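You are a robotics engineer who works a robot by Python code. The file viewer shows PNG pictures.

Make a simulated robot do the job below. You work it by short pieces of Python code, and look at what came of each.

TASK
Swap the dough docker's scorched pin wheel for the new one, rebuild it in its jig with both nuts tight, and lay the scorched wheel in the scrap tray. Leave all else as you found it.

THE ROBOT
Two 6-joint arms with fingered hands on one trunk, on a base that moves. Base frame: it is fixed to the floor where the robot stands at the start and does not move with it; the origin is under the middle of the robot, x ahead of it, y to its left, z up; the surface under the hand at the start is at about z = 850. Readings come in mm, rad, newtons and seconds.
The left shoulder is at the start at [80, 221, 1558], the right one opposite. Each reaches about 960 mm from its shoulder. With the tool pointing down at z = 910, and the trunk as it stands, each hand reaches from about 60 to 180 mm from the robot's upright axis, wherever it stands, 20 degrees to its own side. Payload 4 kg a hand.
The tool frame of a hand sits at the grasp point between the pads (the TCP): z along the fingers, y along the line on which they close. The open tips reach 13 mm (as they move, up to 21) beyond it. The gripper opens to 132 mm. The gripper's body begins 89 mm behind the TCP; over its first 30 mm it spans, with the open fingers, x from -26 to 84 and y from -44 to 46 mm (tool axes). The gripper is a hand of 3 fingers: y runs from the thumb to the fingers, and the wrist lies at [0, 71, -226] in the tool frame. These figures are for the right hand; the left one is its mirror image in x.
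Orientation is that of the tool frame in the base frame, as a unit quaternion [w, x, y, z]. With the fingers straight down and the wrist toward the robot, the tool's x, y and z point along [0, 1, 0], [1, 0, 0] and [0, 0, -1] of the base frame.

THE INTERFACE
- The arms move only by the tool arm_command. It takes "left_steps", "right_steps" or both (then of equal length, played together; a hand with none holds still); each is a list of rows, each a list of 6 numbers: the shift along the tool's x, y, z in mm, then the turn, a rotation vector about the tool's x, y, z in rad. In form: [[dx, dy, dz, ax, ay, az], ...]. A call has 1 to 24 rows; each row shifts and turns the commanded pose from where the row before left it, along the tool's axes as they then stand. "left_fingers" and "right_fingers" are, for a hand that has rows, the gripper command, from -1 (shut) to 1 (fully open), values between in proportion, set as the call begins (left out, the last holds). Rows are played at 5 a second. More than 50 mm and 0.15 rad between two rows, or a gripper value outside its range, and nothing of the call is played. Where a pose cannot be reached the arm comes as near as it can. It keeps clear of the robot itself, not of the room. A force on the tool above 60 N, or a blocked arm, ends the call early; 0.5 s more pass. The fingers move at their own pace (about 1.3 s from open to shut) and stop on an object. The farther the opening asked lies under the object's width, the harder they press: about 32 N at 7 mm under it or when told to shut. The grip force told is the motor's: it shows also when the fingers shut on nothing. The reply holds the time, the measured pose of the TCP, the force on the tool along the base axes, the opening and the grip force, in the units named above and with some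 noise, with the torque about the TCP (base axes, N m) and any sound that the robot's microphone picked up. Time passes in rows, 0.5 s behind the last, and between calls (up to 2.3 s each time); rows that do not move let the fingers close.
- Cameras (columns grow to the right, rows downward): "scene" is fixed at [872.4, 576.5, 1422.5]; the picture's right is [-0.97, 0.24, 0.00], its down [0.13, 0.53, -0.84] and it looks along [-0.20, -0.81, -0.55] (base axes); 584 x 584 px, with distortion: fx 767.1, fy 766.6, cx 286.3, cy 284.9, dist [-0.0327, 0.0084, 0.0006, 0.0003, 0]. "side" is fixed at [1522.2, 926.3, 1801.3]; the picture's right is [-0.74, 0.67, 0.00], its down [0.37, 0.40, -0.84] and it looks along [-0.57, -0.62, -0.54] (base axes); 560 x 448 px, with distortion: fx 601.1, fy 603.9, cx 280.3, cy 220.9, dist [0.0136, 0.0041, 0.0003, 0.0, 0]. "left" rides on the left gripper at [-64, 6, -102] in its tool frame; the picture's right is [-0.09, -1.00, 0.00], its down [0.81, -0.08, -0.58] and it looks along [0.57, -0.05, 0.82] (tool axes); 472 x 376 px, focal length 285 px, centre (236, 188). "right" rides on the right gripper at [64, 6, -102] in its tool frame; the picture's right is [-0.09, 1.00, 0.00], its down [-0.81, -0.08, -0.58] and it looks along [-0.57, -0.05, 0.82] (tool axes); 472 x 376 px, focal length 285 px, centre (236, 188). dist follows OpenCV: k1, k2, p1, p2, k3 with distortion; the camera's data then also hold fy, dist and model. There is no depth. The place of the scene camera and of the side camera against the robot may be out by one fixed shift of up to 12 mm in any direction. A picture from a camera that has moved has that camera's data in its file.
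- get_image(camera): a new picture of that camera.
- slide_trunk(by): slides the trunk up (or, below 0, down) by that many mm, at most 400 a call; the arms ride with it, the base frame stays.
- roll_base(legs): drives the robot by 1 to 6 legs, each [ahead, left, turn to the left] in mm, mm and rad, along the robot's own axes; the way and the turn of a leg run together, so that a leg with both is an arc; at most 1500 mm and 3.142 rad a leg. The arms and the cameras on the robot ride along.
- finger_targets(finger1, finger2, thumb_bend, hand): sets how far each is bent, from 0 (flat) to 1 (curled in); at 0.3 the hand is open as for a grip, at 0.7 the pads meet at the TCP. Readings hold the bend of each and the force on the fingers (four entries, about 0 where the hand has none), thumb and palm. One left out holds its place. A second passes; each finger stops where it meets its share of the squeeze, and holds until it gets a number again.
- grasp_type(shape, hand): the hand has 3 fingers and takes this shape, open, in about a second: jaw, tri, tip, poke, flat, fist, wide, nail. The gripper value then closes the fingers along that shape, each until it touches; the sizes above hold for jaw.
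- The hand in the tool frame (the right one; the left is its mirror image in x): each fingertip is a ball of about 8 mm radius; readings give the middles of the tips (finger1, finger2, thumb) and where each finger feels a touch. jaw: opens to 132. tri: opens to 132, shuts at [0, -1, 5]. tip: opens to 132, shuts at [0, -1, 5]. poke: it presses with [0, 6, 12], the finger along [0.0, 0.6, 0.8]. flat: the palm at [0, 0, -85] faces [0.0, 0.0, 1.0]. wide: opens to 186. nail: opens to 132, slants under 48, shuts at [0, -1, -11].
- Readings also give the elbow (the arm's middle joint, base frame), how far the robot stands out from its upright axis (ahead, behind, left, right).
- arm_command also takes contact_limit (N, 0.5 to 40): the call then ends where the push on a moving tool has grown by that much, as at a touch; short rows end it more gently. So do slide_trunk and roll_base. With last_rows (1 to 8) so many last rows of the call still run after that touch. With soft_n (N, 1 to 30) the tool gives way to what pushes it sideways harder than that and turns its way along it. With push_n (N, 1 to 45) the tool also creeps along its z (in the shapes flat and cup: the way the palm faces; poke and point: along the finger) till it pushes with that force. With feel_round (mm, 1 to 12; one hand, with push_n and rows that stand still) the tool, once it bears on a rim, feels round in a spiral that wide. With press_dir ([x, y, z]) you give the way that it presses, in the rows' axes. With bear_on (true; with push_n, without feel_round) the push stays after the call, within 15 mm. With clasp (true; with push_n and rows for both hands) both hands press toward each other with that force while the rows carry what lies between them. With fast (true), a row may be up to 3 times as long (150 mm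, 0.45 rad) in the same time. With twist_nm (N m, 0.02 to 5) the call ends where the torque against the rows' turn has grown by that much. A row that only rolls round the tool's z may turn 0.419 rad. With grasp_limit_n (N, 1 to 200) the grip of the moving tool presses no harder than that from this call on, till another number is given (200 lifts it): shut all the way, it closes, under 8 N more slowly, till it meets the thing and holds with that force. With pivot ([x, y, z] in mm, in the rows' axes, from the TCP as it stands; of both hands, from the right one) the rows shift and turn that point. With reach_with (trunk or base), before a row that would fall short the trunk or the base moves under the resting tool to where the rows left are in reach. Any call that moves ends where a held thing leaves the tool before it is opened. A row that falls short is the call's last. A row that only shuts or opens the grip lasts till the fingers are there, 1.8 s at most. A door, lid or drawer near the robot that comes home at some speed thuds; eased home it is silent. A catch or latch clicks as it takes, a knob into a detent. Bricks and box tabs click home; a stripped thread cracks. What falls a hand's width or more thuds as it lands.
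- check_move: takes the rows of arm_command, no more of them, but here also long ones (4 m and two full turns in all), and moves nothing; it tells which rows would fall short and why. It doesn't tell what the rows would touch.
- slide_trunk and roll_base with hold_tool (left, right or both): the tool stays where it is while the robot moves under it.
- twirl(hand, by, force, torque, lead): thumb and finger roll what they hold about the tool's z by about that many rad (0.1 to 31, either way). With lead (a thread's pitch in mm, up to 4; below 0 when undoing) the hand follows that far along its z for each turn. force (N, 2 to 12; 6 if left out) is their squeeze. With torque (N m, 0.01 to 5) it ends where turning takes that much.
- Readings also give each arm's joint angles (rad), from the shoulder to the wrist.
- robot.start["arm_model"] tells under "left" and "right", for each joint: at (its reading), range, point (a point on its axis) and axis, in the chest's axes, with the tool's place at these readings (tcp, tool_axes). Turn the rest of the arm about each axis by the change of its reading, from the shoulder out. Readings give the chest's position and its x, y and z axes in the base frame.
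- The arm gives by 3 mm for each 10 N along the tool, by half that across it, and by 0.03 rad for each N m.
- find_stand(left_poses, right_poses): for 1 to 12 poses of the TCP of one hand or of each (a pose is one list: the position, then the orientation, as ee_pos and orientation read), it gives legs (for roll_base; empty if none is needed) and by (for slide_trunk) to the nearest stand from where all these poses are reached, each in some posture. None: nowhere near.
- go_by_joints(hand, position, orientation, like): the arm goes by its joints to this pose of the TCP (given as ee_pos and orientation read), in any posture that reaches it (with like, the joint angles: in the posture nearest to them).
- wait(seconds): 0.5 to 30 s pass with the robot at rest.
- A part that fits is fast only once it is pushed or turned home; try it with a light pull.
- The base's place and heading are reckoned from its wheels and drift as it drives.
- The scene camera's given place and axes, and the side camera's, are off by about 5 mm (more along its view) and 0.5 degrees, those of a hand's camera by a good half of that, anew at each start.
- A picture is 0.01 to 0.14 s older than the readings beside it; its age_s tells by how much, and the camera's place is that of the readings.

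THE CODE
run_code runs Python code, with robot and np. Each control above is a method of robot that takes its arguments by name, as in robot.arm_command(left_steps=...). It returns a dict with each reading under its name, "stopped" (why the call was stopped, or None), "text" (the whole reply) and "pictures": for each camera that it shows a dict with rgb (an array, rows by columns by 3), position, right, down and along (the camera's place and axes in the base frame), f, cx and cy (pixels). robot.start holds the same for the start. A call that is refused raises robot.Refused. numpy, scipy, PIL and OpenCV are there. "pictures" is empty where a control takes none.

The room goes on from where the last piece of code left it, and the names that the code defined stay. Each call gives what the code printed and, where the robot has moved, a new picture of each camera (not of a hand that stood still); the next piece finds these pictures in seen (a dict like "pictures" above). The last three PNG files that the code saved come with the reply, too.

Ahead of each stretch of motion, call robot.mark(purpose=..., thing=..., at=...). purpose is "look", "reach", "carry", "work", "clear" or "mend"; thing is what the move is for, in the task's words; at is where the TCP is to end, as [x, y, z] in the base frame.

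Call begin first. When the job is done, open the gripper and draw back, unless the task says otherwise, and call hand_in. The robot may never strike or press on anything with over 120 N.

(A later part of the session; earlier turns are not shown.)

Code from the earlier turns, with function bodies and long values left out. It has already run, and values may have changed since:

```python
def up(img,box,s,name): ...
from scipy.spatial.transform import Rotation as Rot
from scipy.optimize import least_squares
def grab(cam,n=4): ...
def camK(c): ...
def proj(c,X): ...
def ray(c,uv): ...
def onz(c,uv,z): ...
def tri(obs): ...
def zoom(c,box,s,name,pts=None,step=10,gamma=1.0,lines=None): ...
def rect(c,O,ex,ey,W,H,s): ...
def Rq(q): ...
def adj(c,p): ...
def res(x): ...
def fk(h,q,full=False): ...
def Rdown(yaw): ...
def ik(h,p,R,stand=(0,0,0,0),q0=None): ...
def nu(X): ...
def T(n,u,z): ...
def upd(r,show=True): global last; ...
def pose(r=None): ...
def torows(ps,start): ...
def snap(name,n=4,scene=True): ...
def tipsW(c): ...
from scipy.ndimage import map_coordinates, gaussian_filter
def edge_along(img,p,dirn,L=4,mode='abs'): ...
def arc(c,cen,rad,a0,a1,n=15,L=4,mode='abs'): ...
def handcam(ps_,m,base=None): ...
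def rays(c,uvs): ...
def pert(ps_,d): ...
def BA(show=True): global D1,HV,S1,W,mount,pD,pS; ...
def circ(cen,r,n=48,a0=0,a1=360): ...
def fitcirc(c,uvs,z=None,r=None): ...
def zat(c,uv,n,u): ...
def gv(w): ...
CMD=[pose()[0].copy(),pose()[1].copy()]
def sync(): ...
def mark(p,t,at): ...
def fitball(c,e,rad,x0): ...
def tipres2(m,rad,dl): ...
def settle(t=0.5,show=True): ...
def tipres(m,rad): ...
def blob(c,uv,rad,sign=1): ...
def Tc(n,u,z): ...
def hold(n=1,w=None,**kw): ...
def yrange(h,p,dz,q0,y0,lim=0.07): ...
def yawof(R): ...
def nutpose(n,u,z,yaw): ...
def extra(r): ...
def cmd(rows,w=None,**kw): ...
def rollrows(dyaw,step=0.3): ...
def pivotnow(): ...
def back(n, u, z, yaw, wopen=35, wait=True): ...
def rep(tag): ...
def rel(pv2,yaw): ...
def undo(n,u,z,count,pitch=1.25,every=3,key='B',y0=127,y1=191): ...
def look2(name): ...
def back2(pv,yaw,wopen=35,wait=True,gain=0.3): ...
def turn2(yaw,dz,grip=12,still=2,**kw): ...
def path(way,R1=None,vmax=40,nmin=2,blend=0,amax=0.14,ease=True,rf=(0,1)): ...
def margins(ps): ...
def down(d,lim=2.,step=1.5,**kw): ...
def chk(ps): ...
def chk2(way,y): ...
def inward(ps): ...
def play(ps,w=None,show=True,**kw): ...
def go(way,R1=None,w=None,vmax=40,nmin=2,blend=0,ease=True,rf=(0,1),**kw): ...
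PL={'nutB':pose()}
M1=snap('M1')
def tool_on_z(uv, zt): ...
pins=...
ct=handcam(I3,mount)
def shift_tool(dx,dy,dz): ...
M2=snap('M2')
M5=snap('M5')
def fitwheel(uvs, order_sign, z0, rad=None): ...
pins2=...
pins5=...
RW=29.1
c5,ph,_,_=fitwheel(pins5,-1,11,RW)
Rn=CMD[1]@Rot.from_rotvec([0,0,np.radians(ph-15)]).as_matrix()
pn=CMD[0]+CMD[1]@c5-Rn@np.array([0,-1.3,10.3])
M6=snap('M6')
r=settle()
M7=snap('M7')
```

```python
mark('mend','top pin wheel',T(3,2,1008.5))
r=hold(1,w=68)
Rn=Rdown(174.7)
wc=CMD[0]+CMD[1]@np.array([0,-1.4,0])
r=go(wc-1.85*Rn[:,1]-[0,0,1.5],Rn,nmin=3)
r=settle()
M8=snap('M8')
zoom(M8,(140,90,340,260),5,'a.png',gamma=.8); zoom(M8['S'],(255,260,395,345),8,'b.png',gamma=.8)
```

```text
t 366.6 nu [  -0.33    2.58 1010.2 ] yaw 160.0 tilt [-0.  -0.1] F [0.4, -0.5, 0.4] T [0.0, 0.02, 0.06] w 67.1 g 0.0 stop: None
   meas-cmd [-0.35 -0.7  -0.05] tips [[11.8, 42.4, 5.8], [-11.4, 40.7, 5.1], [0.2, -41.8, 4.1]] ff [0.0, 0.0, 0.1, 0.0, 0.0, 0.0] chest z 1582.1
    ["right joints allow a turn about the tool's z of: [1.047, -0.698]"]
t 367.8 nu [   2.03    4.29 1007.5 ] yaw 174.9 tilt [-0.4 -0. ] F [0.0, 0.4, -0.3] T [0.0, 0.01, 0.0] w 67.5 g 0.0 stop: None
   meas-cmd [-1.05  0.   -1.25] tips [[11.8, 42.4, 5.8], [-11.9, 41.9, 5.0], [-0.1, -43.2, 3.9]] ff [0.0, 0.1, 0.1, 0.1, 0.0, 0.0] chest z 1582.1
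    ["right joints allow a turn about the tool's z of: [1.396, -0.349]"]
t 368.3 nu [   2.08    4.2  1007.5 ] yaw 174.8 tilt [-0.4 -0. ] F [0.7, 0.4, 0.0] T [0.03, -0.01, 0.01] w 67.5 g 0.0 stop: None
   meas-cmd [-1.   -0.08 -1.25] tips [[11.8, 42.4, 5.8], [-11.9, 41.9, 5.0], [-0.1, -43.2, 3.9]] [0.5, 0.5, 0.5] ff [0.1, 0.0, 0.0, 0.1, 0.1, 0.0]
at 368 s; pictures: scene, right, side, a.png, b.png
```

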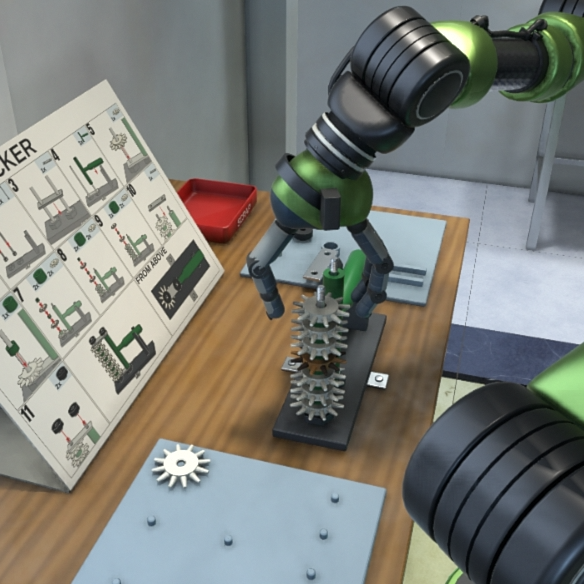

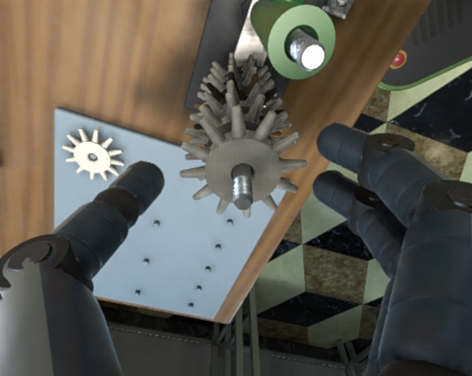

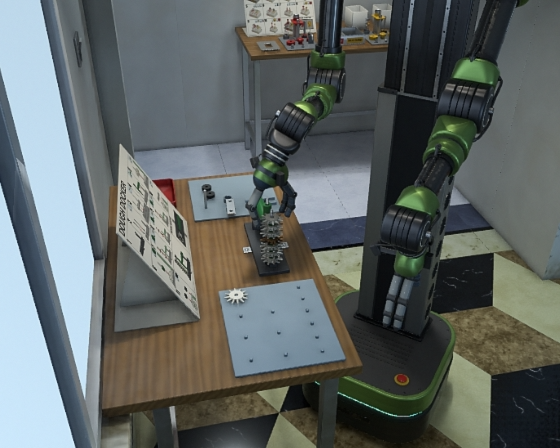

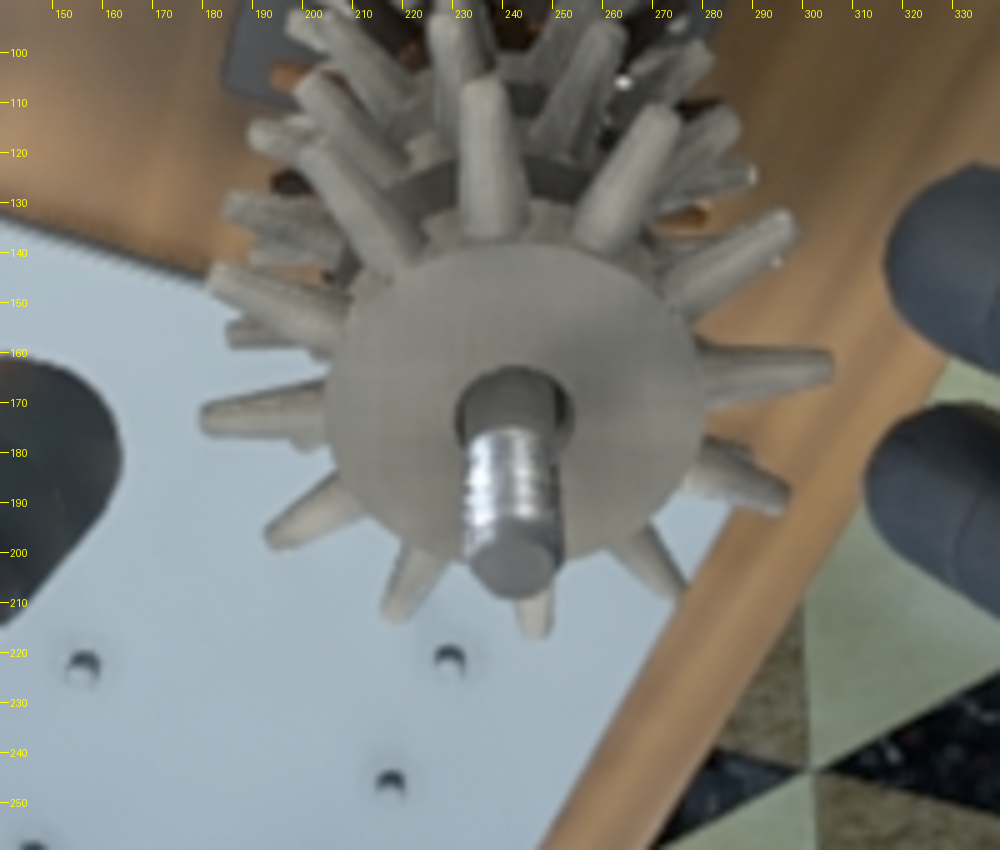

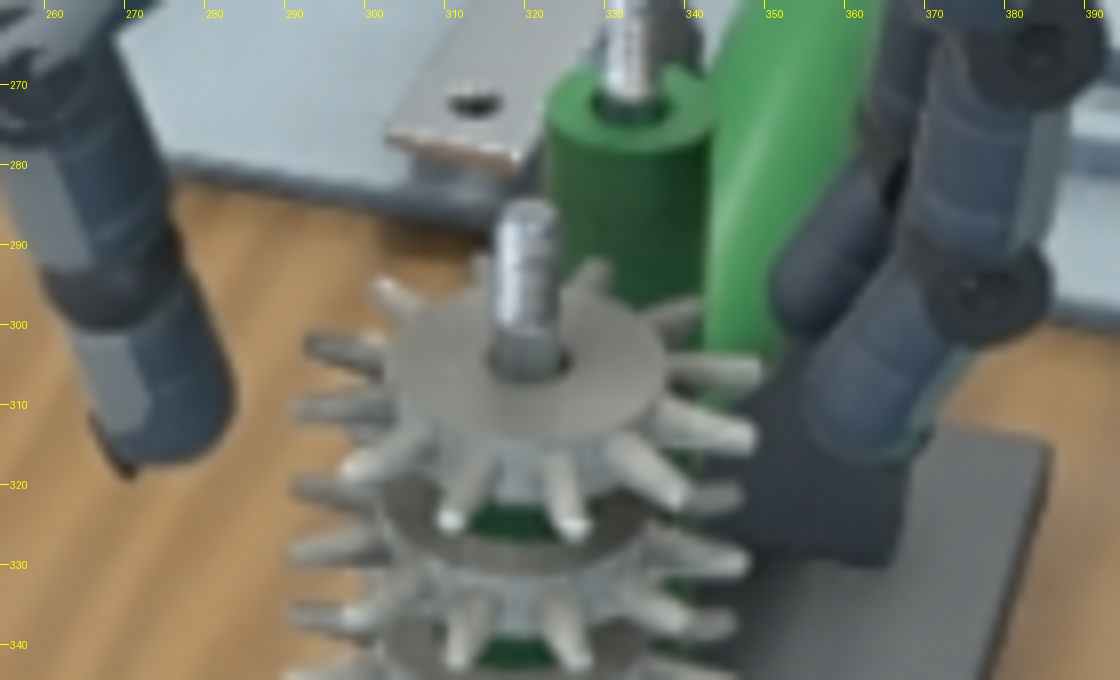

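```python
pins8=[(235.3,104.5),(200.7,118.7),(181.3,144.3),(179,173),(192.7,197.7),(217.7,213),(246.5,216.7),(275.3,208.5),(297,189.3),(305.7,162.3),(297,133),(272.3,111)]
print(fitwheel(pins8,-1,9,RW))
r=hold(4,w=47,grasp_limit_n=6)
r=settle(); print(r.get('right_touch'),r['right_mean force'])
M9=snap('M9')
zoom(M9,(140,90,340,260),5,'a.png',gamma=.8); zoom(M9['S'],(255,260,395,345),8,'b.png',gamma=.8)
```

```text
(array([0.44, 1.72, 8.3 ]), np.float64(29.23800264750389), np.float64(29.1), np.float64(0.39934565175128356))
t 370.1 nu [   2.03    4.29 1007.7 ] yaw 174.8 tilt [-0.4 -0. ] F [-0.4, -0.2, 0.5] T [-0.02, -0.03, 0.0] w 50.2 g 4.5 stop: None
   meas-cmd [-1.05  0.   -1.05] tips [[12.1, 33.2, 4.8], [-12.2, 32.9, 5.0], [0.3, -32.4, 3.7]] ff [2.0, 2.3, 0.0, 0.0, 4.6, 0.1] chest z 1582.1
    ["right joints allow a turn about the tool's z of: [1.396, -0.349]"]
t 370.6 nu [   2.03    4.29 1007.7 ] yaw 174.8 tilt [-0.4 -0. ] F [0.9, 0.3, 1.0] T [-0.02, 0.01, -0.01] w 50.2 g 4.3 stop: None
   meas-cmd [-1.05  0.   -1.05] tips [[12.1, 33.2, 4.8], [-12.2, 32.9, 5.0], [0.3, -32.4, 3.7]] [0.55, 0.55, 0.55] ff [2.0, 2.4, 0.0, 0.0, 4.7, 0.1]
[[14.2, 28.0, 7.3], [-13.8, 27.7, 7.9], [-0.2, -26.6, 6.5]] [0.2, 0.19, 0.29]
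at 371 s; pictures: scene, right, side, a.png, b.png
```

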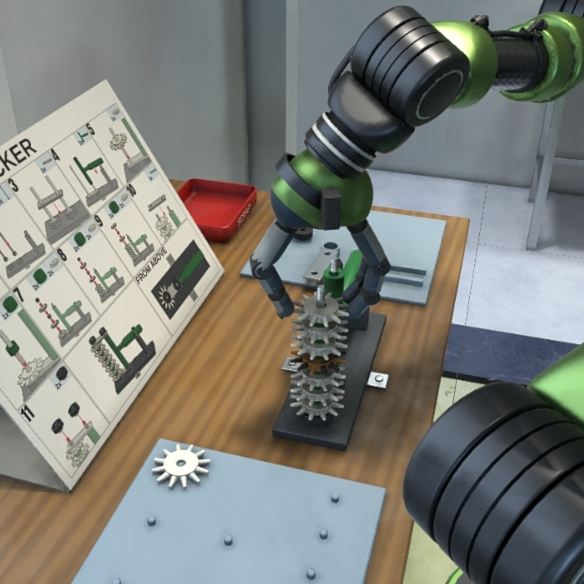

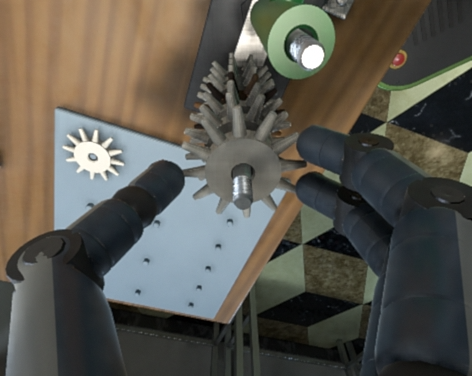

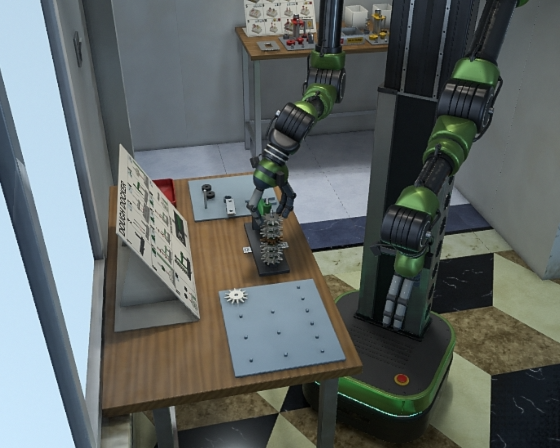

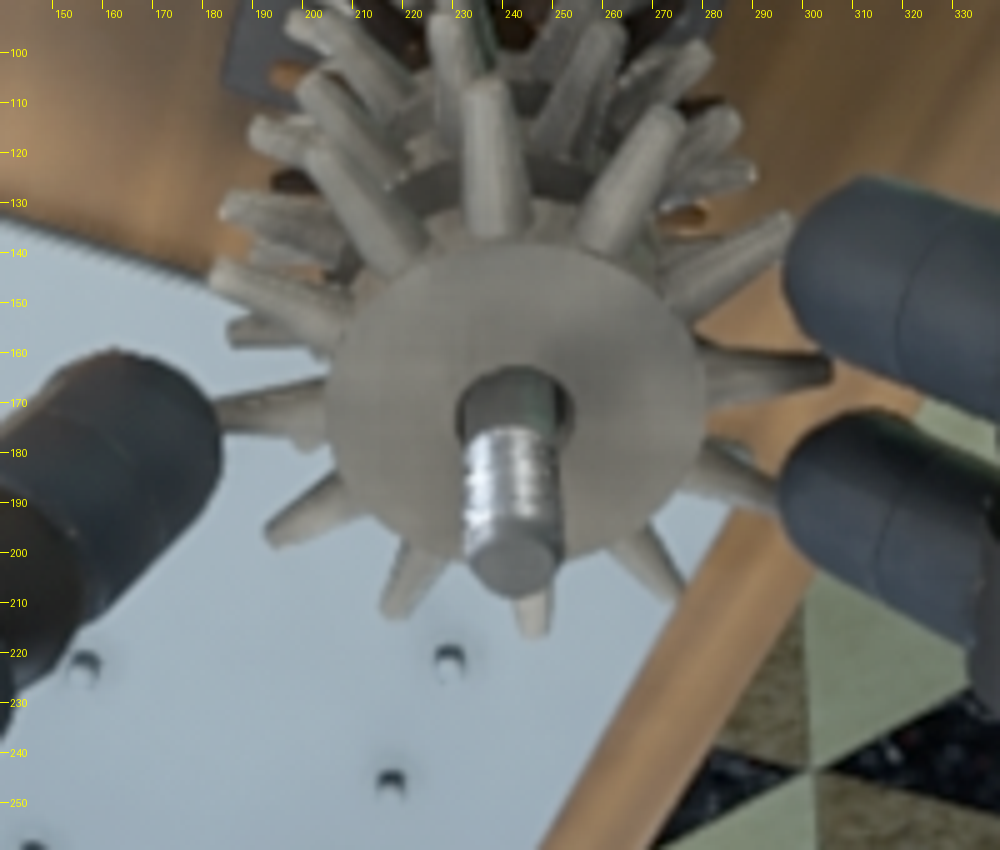

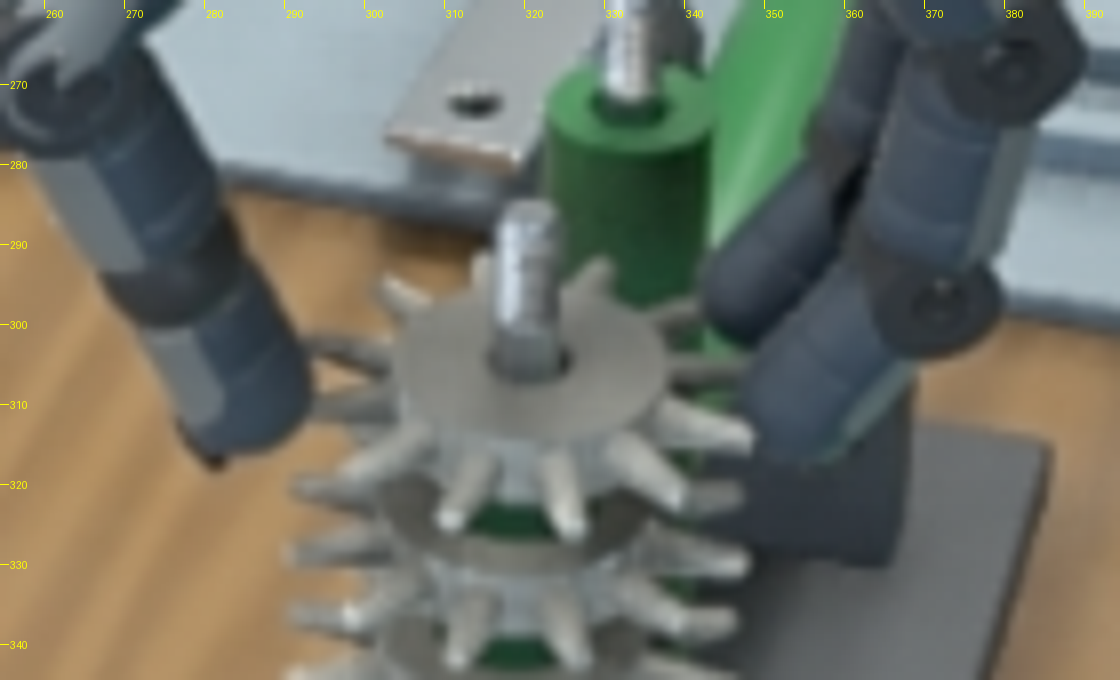

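```python
mark('carry','top pin wheel',T(111,182,871))
PL['W1_on']=pose()
def lift(d,lim=2.5,first=(2,4,7,11)):
    zs=list(first)
    while zs[-1]<d-1e-6: zs.append(min(d,zs[-1]+5))
    return play([(CMD[0]+[0,0,z],CMD[1]) for z in zs],contact_limit=lim)
r=lift(44); print(r.get('right_touch'))
M10=snap('M10')
zoom(M10,(140,90,340,260),5,'a.png',gamma=.8); zoom(M10['S'],(255,220,395,345),8,'b.png',gamma=.8)
```

```text
t 372.7 nu [   1.85    2.8  1028.3 ] yaw 174.8 tilt [-0.4 -0. ] F [0.2, 0.5, -1.2] T [-0.04, -0.02, -0.01] w 45.0 g 0.1 stop: stopped in row 8 (right hand): the held thing left the tool; the commanded pose is now the measured one
   meas-cmd [0. 0. 0.] tips [[12.2, 30.8, 5.0], [-11.7, 31.2, 6.0], [0.5, -31.6, 3.9]] ff [0.1, 0.0, 0.0, 0.1, 0.0, 0.0] chest z 1582.1
    ["right joints allow a turn about the tool's z of: [1.222, -0.349]", 'stopped in row 8 (right hand): the held thing left the tool; the commanded pose is now the measured one']
None
at 373 s; pictures: scene, right, side, a.png, b.png
```

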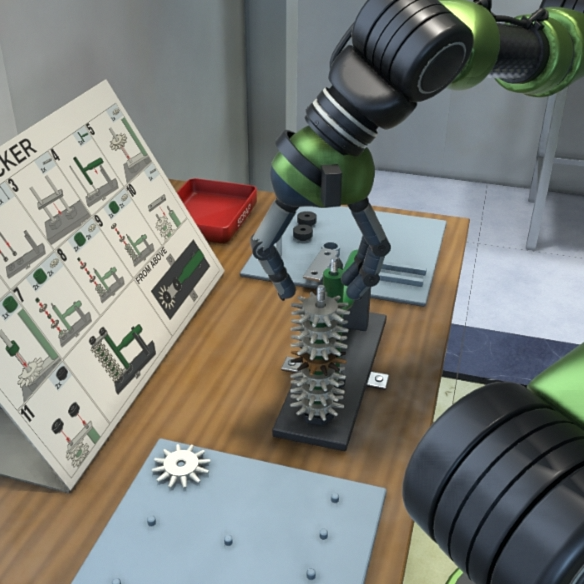

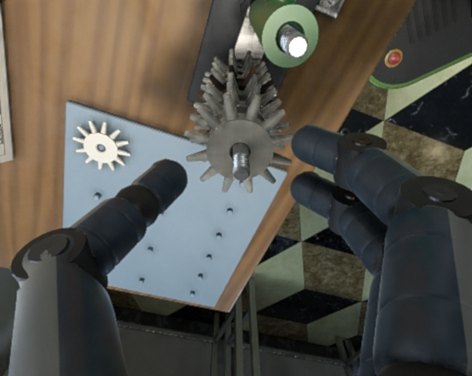

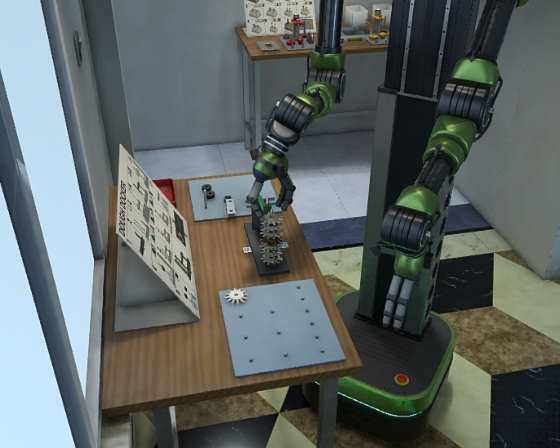

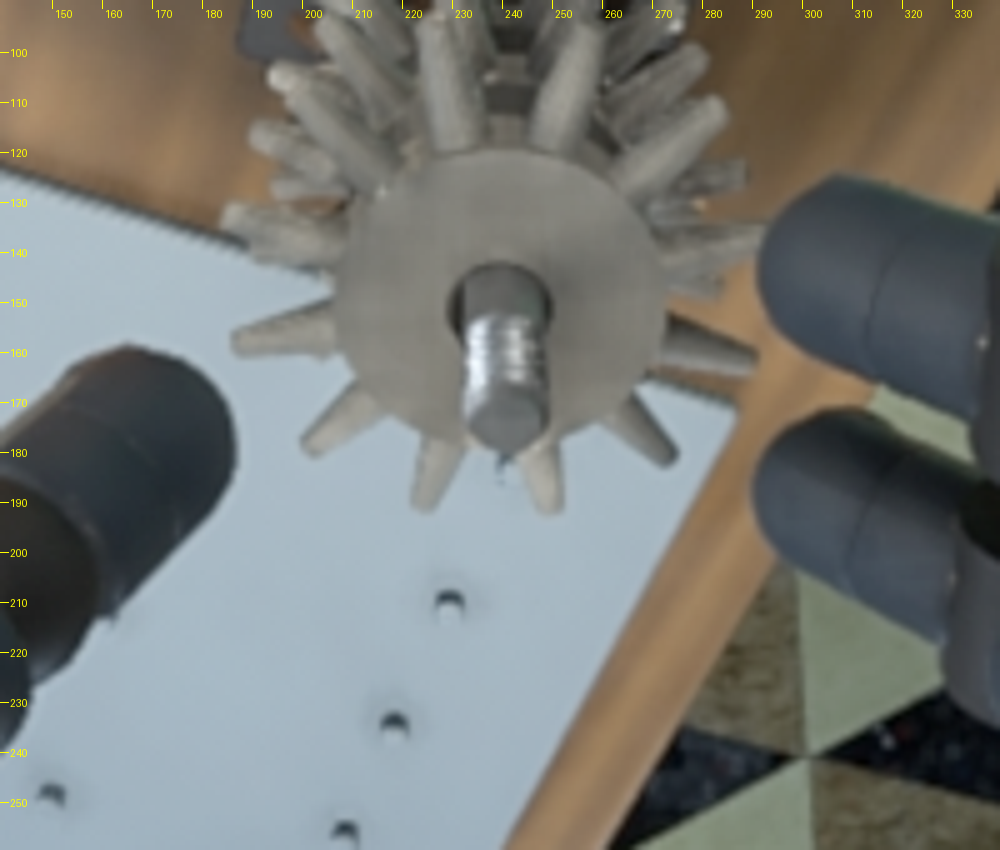

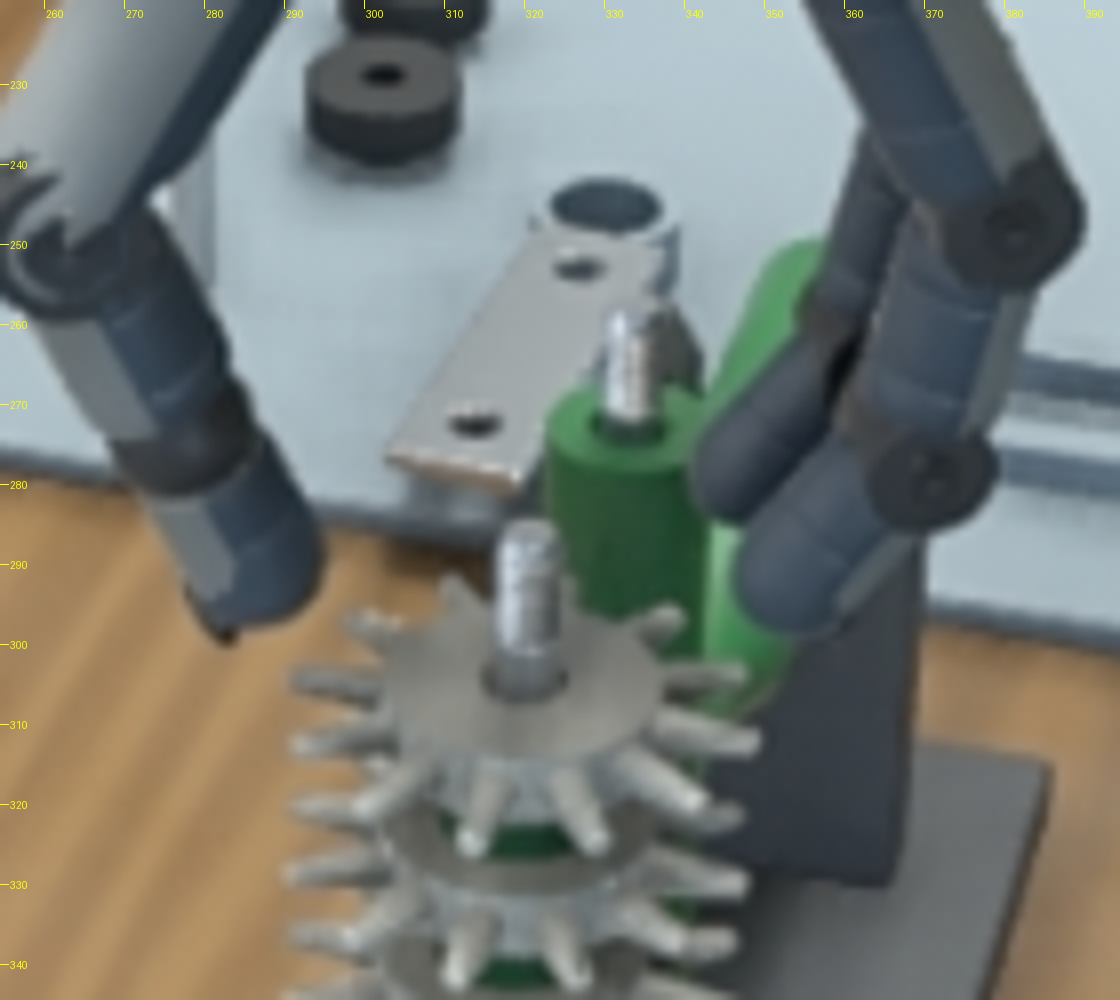

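```python
def fitw(obs_,z0,rad=None):
    # obs_: list of pin-tip pixels in any order; level wheel
    uvs=np.array(obs_,float); P0=np.array([tool_on_z(p,z0) for p in uvs])
    f0=lambda x:np.linalg.norm(P0[:,:2]-x,axis=1)-RW
    c=least_squares(f0,P0[:,:2].mean(0)).x; a=np.arctan2(P0[:,1]-c[1],P0[:,0]-c[0])
    ph=np.angle(np.exp(12j*a).mean())/12; k=np.round((a-ph)/(np.pi/6))
    def f(x):
        aa=x[3]+k*np.pi/6; return (proj(ct,x[:3]+RW*np.c_[np.cos(aa),np.sin(aa),0*aa])-uvs).ravel()
    s=least_squares(f,np.r_[c,z0,ph]); return s.x[:3],np.degrees(s.x[3])%30,s.fun.std()
c10,ph,sd=fitw([(185.3,158.3),(200,179.5),(223.5,192),(250,192.3),(274,181.7),(291,161),(283,110),(193.5,103),(183.7,132)],29); print(c10,ph,sd)
c8=fitwheel(pins8,-1,9,RW)[0]
for z in (3.3,3.8,4.3): print(z,tool_on_z((242.3,172.3),z),c8)
e=arc(M8,(242,170),35,0,355,72,L=4); 
ee=np.array([q for q in e]); X,r_,sd=fitcirc(ct,ee,4.0); print(X,r_,sd)
```

```text
[ 1.42  0.42 27.69] 21.809087702785618 1.1216256955905899
3.3 [1.16 1.98 3.3 ] [0.44 1.72 8.3 ]
3.8 [0.85 1.96 3.8 ] [0.44 1.72 8.3 ]
4.3 [0.54 1.95 4.3 ] [0.44 1.72 8.3 ]
[0.2  1.87 4.  ] 17.066256453451803 0.8420432193751677
at 373 s; pictures: none, as the robot has not moved
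```

```python
ZW=[999.3,979.3,959.3,939.3]
mark('mend','top pin wheel',T(0,2,1003.3))
CMD[1]=Rdown(174.8)
Rn=Rdown(168.2)
wc=CMD[0]+CMD[1]@np.array([0.9,0.4,0]); tgt=wc+1.1*Rn[:,1]; tgt[2]=ZW[0]+4.2
r=go([tgt+[0,0,18],tgt],Rn,w=68,nmin=6)
M11=snap('M11')
r=hold(4,w=40,grasp_limit_n=8)
r=settle(); print(r.get('right_touch'),r['right_mean force'])
M12=snap('M12')
zoom(M11,(140,90,340,260),4,'c.png',gamma=.8)
zoom(M12,(140,90,340,260),5,'a.png',gamma=.8); zoom(M12['S'],(255,260,395,345),8,'b.png',gamma=.8)
```

```text
t 374.3 nu [   1.59    1.84 1003.6 ] yaw 168.2 tilt [-0.2 -0.2] F [-0.8, -0.4, -0.1] T [-0.03, -0.02, -0.02] w 67.8 g 0.1 stop: None
   meas-cmd [0.77 0.37 0.1 ] tips [[12.2, 41.8, 4.8], [-12.1, 41.8, 5.5], [-0.3, -43.4, 3.7]] ff [0.0, 0.0, 0.1, 0.1, 0.1, 0.1] chest z 1582.1
    ["right joints allow a turn about the tool's z of: [1.222, -0.524]"]
t 376.0 nu [   1.74    1.58 1003.5 ] yaw 168.2 tilt [-0.3 -0.1] F [0.2, 0.1, -0.1] T [0.0, 0.0, -0.03] w 41.7 g 7.5 stop: None
   meas-cmd [0.92 0.11 0.  ] tips [[11.9, 24.4, 5.1], [-12.1, 31.7, 6.8], [-0.6, -27.4, 2.8]] ff [1.3, 4.7, 0.0, 0.1, 7.6, 0.0] chest z 1582.1
    ["right joints allow a turn about the tool's z of: [1.222, -0.524]"]
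t 376.5 nu [   1.69    1.67 1003.5 ] yaw 168.2 tilt [-0.3 -0.1] F [0.5, 0.2, -0.3] T [0.01, 0.0, 0.04] w 41.0 g 5.1 stop: None
   meas-cmd [0.87 0.2  0.  ] tips [[12.2, 25.1, 4.5], [-11.5, 31.5, 6.4], [-0.6, -27.4, 2.8]] [0.6, 0.56, 0.58] ff [2.4, 4.3, 0.0, 0.0, 7.7, 0.0]
[[10.0, 26.1, 0.6], [-8.3, 28.0, 0.6], [0.4, -26.1, 1.7]] [0.24, 0.2, -0.55]
at 377 s; pictures: scene, right, side, c.png, a.png, b.png
```

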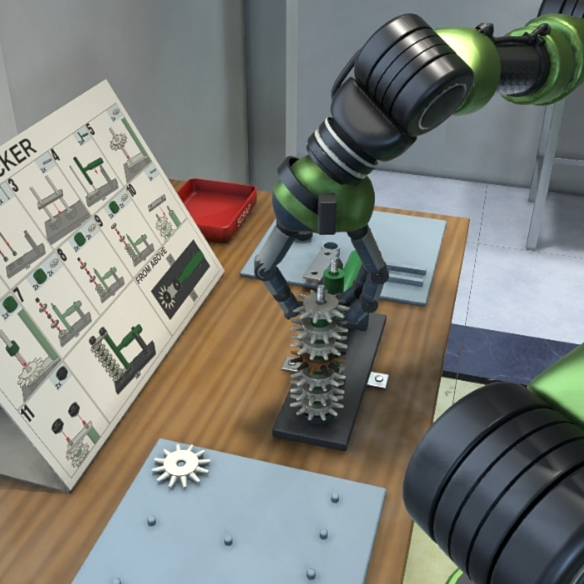

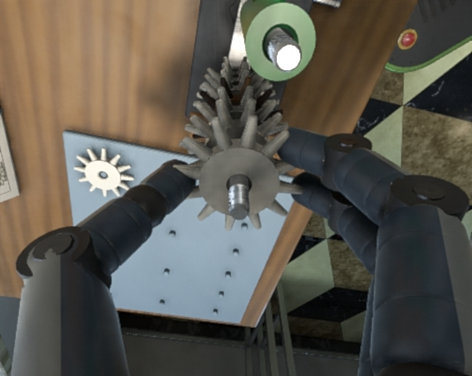

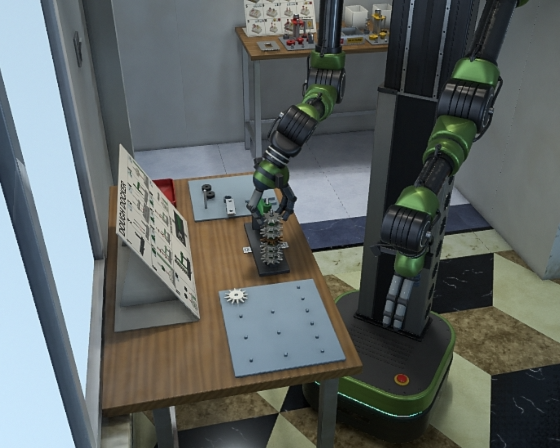

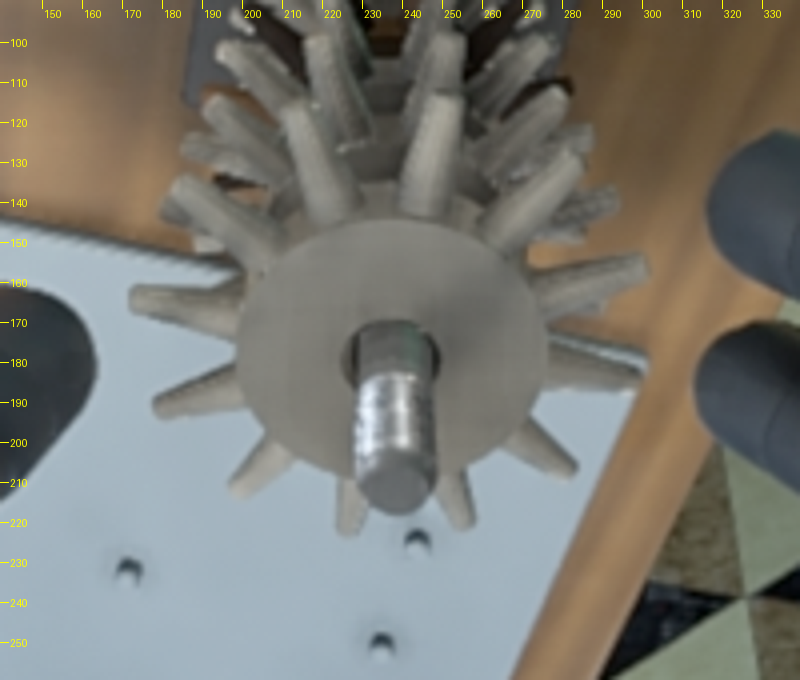

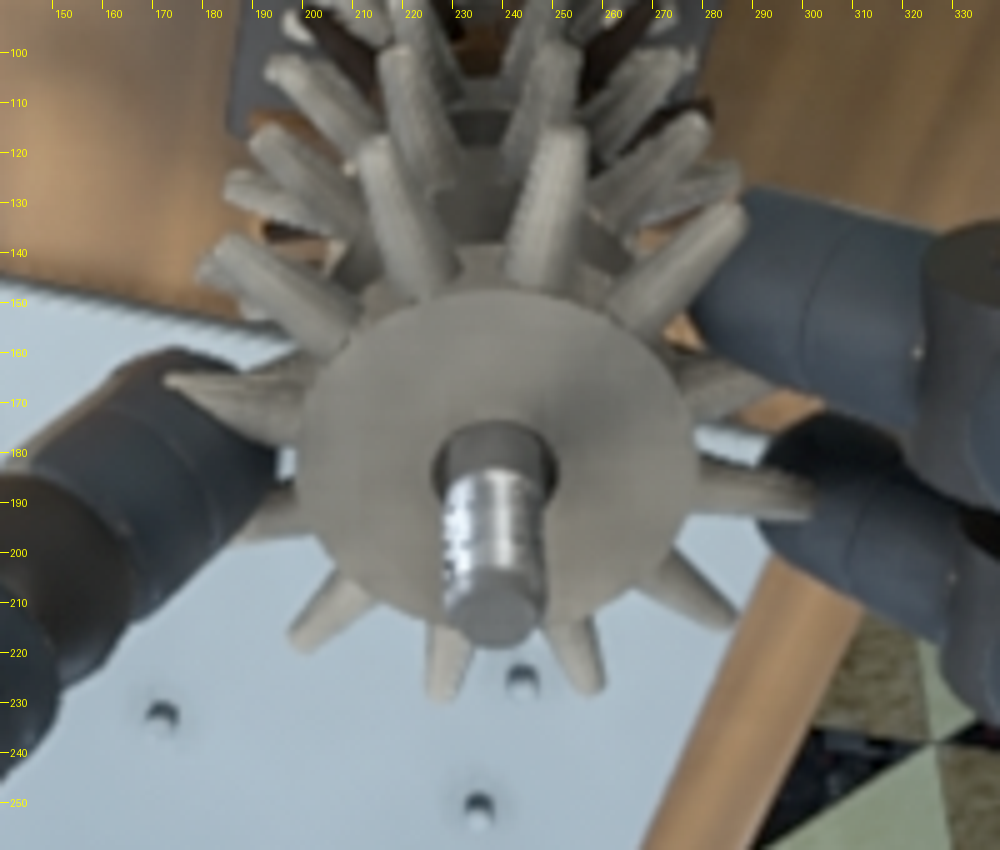

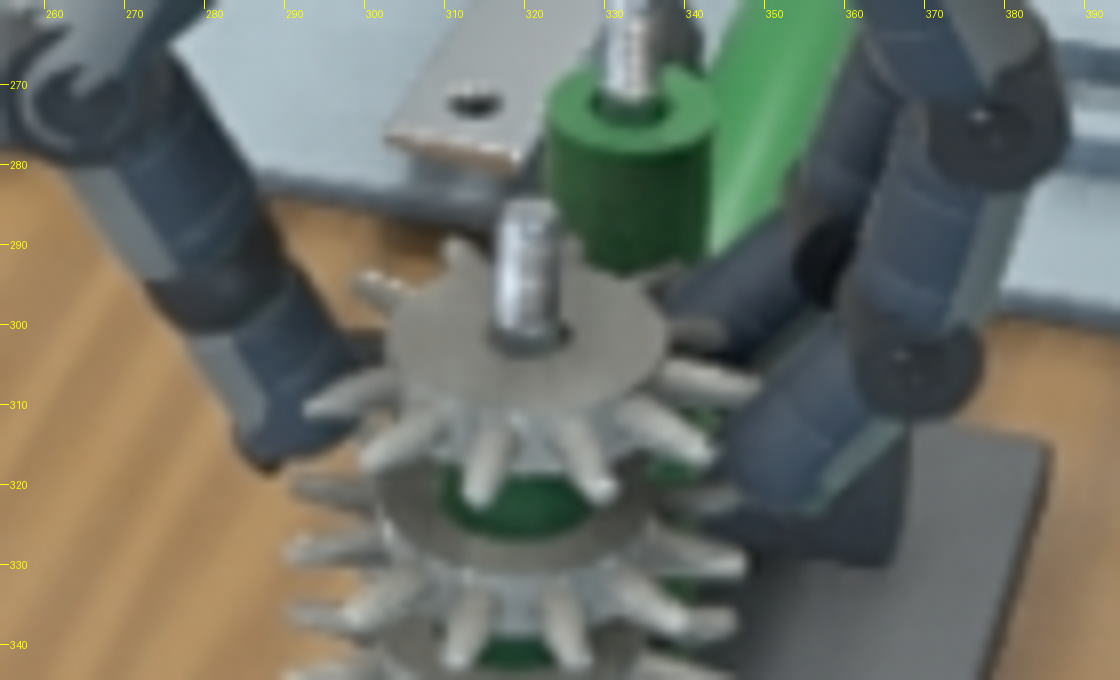

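```python
mark('carry','top pin wheel',T(123,-414,880))
r=lift(12,first=(2,4,7,12)); print(r.get('right_touch'))
M13=snap('M13')
assert r['stopped'] is None
r=lift(30,first=(5,)); print(r.get('right_touch'))
r=settle(); print(r.get('right_touch'))
M14=snap('M14')
zoom(M13,(140,90,340,260),4,'c.png',gamma=.8)
zoom(M14,(140,90,340,260),5,'a.png',gamma=.8); zoom(M14['S'],(255,220,395,345),8,'b.png',gamma=.8)
```

```text
t 378.0 nu [   3.41    2.09 1015.7 ] yaw 168.2 tilt [-0.1 -0.1] F [0.2, -0.1, -0.5] T [-0.02, 0.01, 0.0] w 39.8 g 1.1 stop: None
   meas-cmd [2.6  0.62 0.2 ] tips [[12.0, 26.8, 5.2], [-11.9, 28.9, 5.4], [0.3, -29.2, 4.3]] ff [0.0, 0.6, 0.0, 0.0, 4.5, 0.1] chest z 1582.1
    ["right joints allow a turn about the tool's z of: [1.222, -0.524]"]
[None, [-8.8, 28.2, -4.2], [-0.1, -27.2, 2.5]]
t 379.7 nu [   1.13    2.85 1045.6 ] yaw 168.2 tilt [-0.1 -0.1] F [-0.4, 0.2, -0.5] T [-0.03, 0.0, 0.0] w 39.5 g 0.3 stop: None
   meas-cmd [0.31 1.37 0.1 ] tips [[12.0, 26.8, 5.2], [-11.5, 28.2, 5.0], [0.3, -29.2, 4.3]] ff [0.1, 0.4, 0.0, 0.0, 4.2, 0.0] chest z 1582.1
    ["right joints allow a turn about the tool's z of: [1.047, -0.524]"]
[None, [-8.4, 28.0, -3.8], [0.1, -26.9, 3.3]]
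t 380.2 nu [   1.13    2.85 1045.8 ] yaw 168.2 tilt [-0.3 -0.1] F [0.0, 0.4, -1.5] T [0.01, -0.01, -0.01] w 39.5 g 0.7 stop: None
   meas-cmd [0.31 1.37 0.3 ] tips [[12.0, 26.8, 5.2], [-11.5, 28.2, 5.0], [0.3, -29.2, 4.3]] [0.59, 0.58, 0.58] ff [0.0, 0.4, 0.0, 0.0, 4.2, 0.1]
[None, [-8.7, 28.1, -4.1], [0.6, -27.6, 2.7]]
at 380 s; pictures: scene, right, side, c.png, a.png, b.png
```

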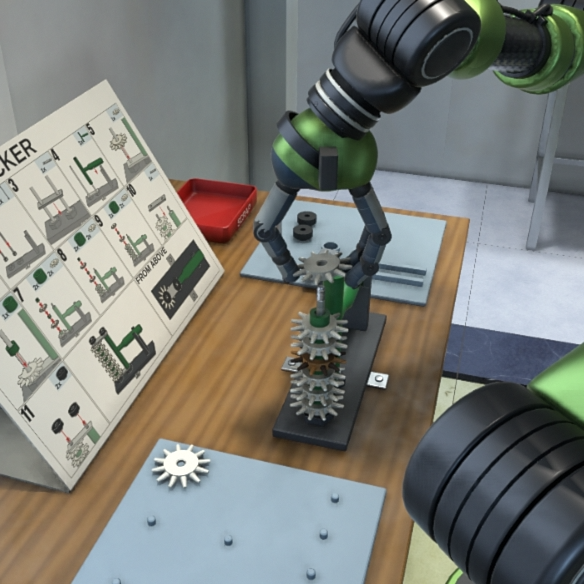

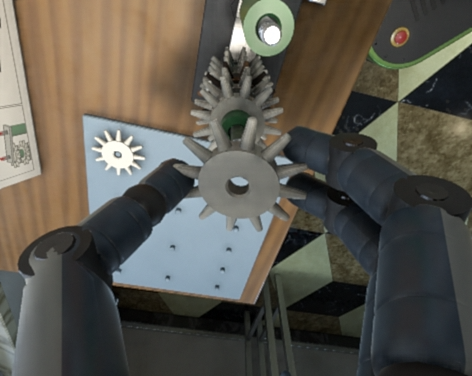

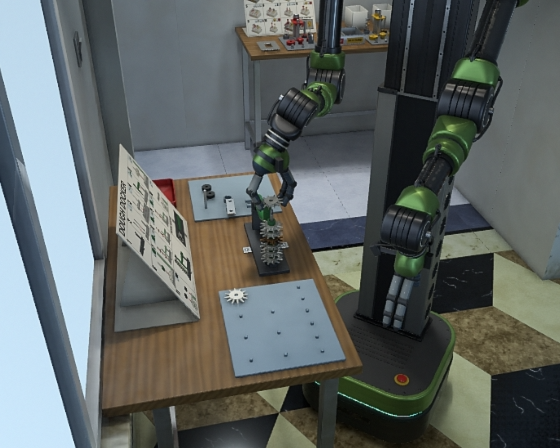

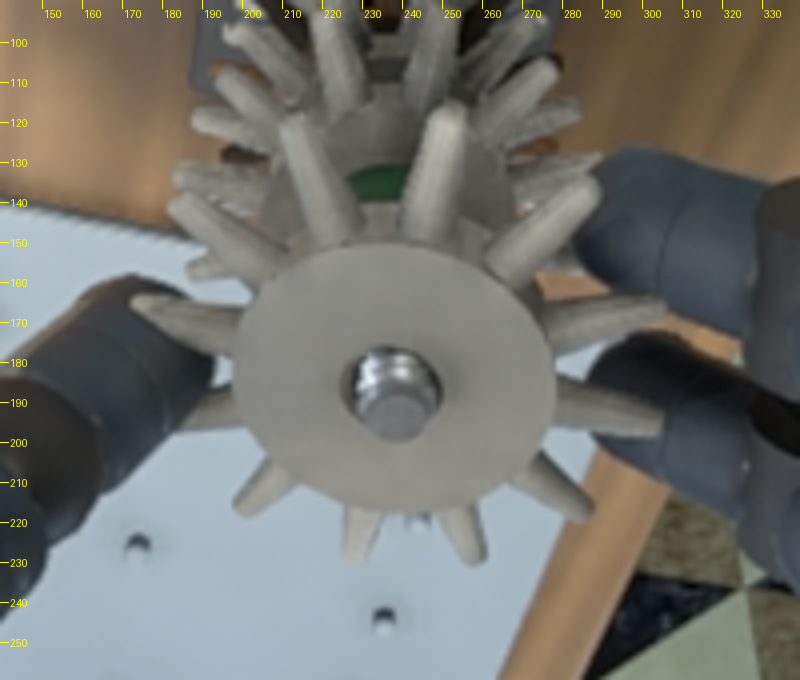

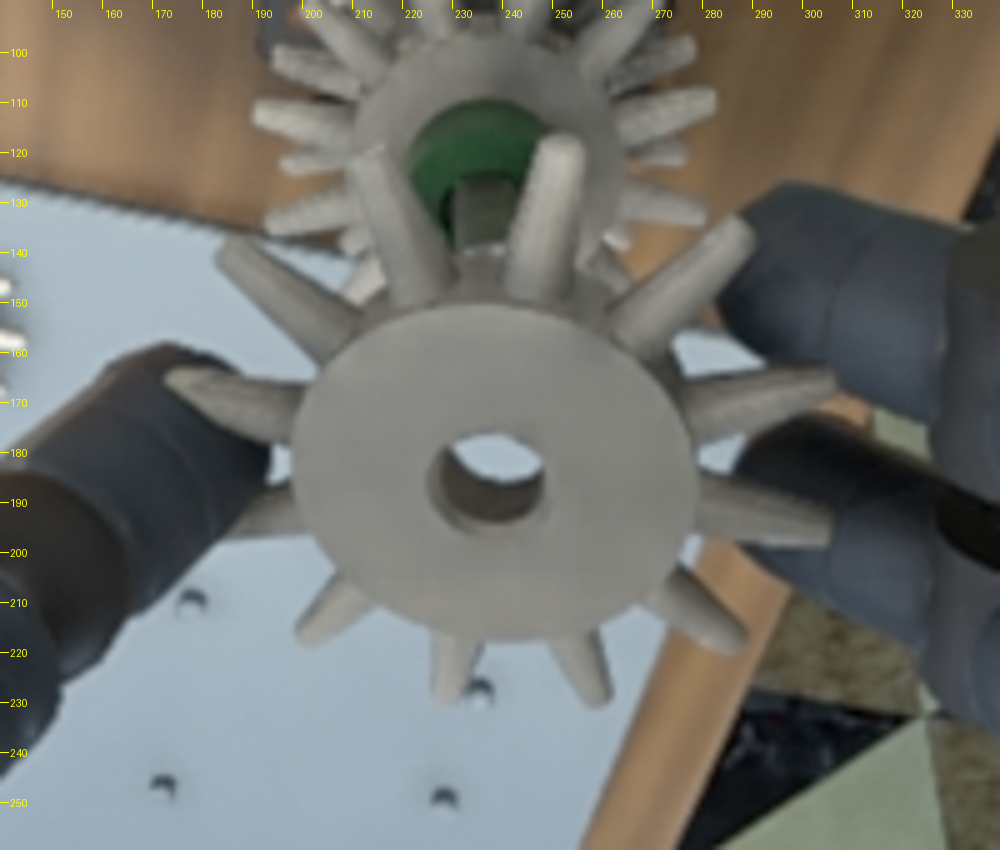

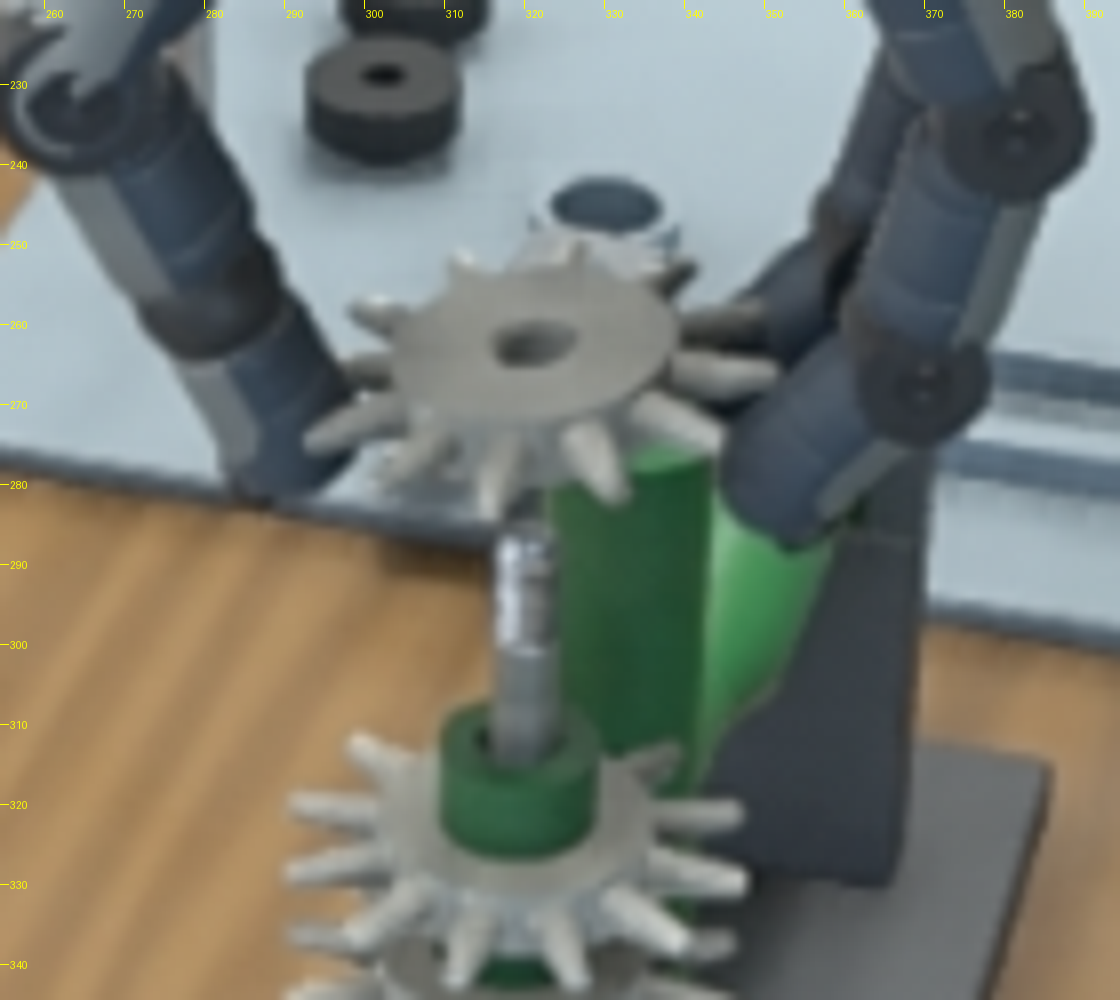

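```python
WD=dict(R=RW,rd=17.0,ht=4.0,rh=5.15,r0=2.9,r1=1.55)
def wheel_edges(x,cam,wd=WD):
    # x: centre(3), tilt about x, tilt about y, phase -> 3D edge points, tangents, kind
    Rw=Rot.from_rotvec([x[3],x[4],0]).as_matrix()@Rot.from_rotvec([0,0,x[5]]).as_matrix()
    cp=Rw.T@(np.array(cam['position'])-x[:3]); P_=[];Tn=[];K=[]
    for a in np.radians(np.arange(0,360,5)):
        P_.append([wd['rd']*np.cos(a),wd['rd']*np.sin(a),-wd['ht']]);Tn.append([-np.sin(a),np.cos(a),0]);K.append(0)
    for a in np.radians(np.arange(0,360,12)):
        P_.append([wd['rh']*np.cos(a),wd['rh']*np.sin(a),-wd['ht']]);Tn.append([-np.sin(a),np.cos(a),0]);K.append(1)
    for k in range(12):
        a=k*np.pi/6; d=np.array([np.cos(a),np.sin(a),0])
        for r_ in (21,23,25,27):
            rr=np.interp(r_,[17,wd['R']],[wd['r0'],wd['r1']]); v=cp-d*r_; n=np.cross(d,v); n/=np.linalg.norm(n)
            for sg in(1,-1): P_.append(d*r_+sg*rr*n);Tn.append(d-sg*n*(wd['r0']-wd['r1'])/12);K.append(2)
        v=cp-d*wd['R']; n=np.cross(d,v); n/=np.linalg.norm(n); m=np.cross(n,d); m*=-np.sign(m@v) if d@v<0 else -np.sign(m@v)
        # far end of the tip face as seen
        m=m if (m@v)*(d@v)<0 else -m
        P_.append(d*(wd['R']-0.3)+wd['r1']*0.8*m*1.0);Tn.append(n);K.append(3)
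    return x[:3]+np.array(P_)@Rw.T,np.array(Tn)@Rw.T,np.array(K)
def fingermask(c,cam):
    g=c['rgb'].astype(float); return None
def edgefit(c,cam,x0,model,free,iters=(4,3,2,1.5,1.5),kinds=None,prior=None,thr=2.0):
    img=gaussian_filter(c['rgb'].astype(float),(0.6,0.6,0)); x=np.array(x0,float); free=list(free)
    for L in iters:
        P_,Tn,K=model(x,cam); uv=proj(cam,P_); t=proj(cam,P_+0.2*Tn)-uv; t/=np.linalg.norm(t,axis=1)[:,None]; nn=np.c_[-t[:,1],t[:,0]]
        s=np.arange(-L-.5,L+.51,.1); pts=uv[:,None]+s[None,:,None]*nn[:,None]
        v=np.stack([map_coordinates(img[...,k],[pts[...,1],pts[...,0]],order=1,mode='nearest') for k in range(3)],-1)
        g=np.linalg.norm(v[:,10:]-v[:,:-10],axis=-1); sm=s[5:-5]
        gw=g*np.exp(-.5*(sm/(L*1.0))**2); i=gw.argmax(1); gm=g[np.arange(len(g)),i]
        w=np.clip(g-0.7*gm[:,None],0,None)*(np.abs(sm[None]-sm[i][:,None])<1.0); d=(w*sm).sum(1)/np.maximum(w.sum(1),1e-9)
        ok=(gm>thr)&(i>0)&(i<len(sm)-1)
        if kinds is not None: ok&=np.isin(K,kinds)
        E_=uv+d[:,None]*nn; wt=np.clip(gm/25,0.25,1)
        def f(y):
            xx=x.copy(); xx[free]=y; q=proj(cam,model(xx,cam)[0]); r=(((q-E_)*nn).sum(1)*wt)[ok]
            return r if prior is None else np.r_[r,((xx-prior[0])/prior[1])[free]*0.3]
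        so=least_squares(f,x[free],loss='cauchy',f_scale=.4,x_scale=np.array([1,1,1,.03,.03,.03]+[1]*6)[free],max_nfev=15); x[free]=so.x
    return x,np.median(np.abs(so.fun)),ok.sum(),proj(cam,model(x,cam)[0])
def showx(x): return x[:3].round(2),np.degrees(x[3:5]).round(1),round(np.degrees(x[5])%30,1)
for nm,c,x0,fr in [('M8',M8,[.4,1.7,8.3,0,0,np.radians(29.2)],[0,1,2,3,4,5]),('M11',M11,[-1.5,-.5,4,0,0,np.radians(15)],range(6)),('M2',M2,[-1,-1.7,14,0,0,np.radians(13.7)],range(6)),('M1',M1,[-2.2,-1.6,52.5,0,0,np.radians(13.4)],range(6))]:
    x,m,n,uv=edgefit(c,ct,x0,wheel_edges,fr,kinds=[0,2]); print(nm,showx(x),m,n,c['pose'][0][2]-x[2])
zoom(M1,(160,70,310,200),7,'b.png',gamma=.8,pts=uv)
x14,m,n,uv=edgefit(M14,ct,[-1,0,0,-.12,0,np.radians(17)],wheel_edges,range(6),kinds=[0,1,2]); print(showx(x14),m,n)
zoom(M14,(160,100,320,245),7,'a.png',gamma=.8,pts=uv)
```

```text
M8 (array([0.54, 1.88, 7.62]), array([-0.2,  0.2]), np.float64(29.3)) 0.18774254491145306 163 999.8792299232381
M11 (array([ 0.01, -0.37,  3.42]), array([-0.3,  0.2]), np.float64(15.9)) 0.15036491298740068 159 1000.1783568235801
M2 (array([-1.14, -1.58, 13.39]), array([0. , 0.3]), np.float64(13.5)) 0.19745615985156262 165 1000.0080421732384
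M1 (array([-1.41, -1.24, 50.57]), array([0.2, 0.2]), np.float64(13.6)) 0.15785966693595527 166 1000.7275846305166
(array([ 0.53,  0.4 , -2.88]), array([-8. ,  0.2]), np.float64(14.7)) 0.2115438728551241 184
at 380 s; pictures: b.png, a.png
```

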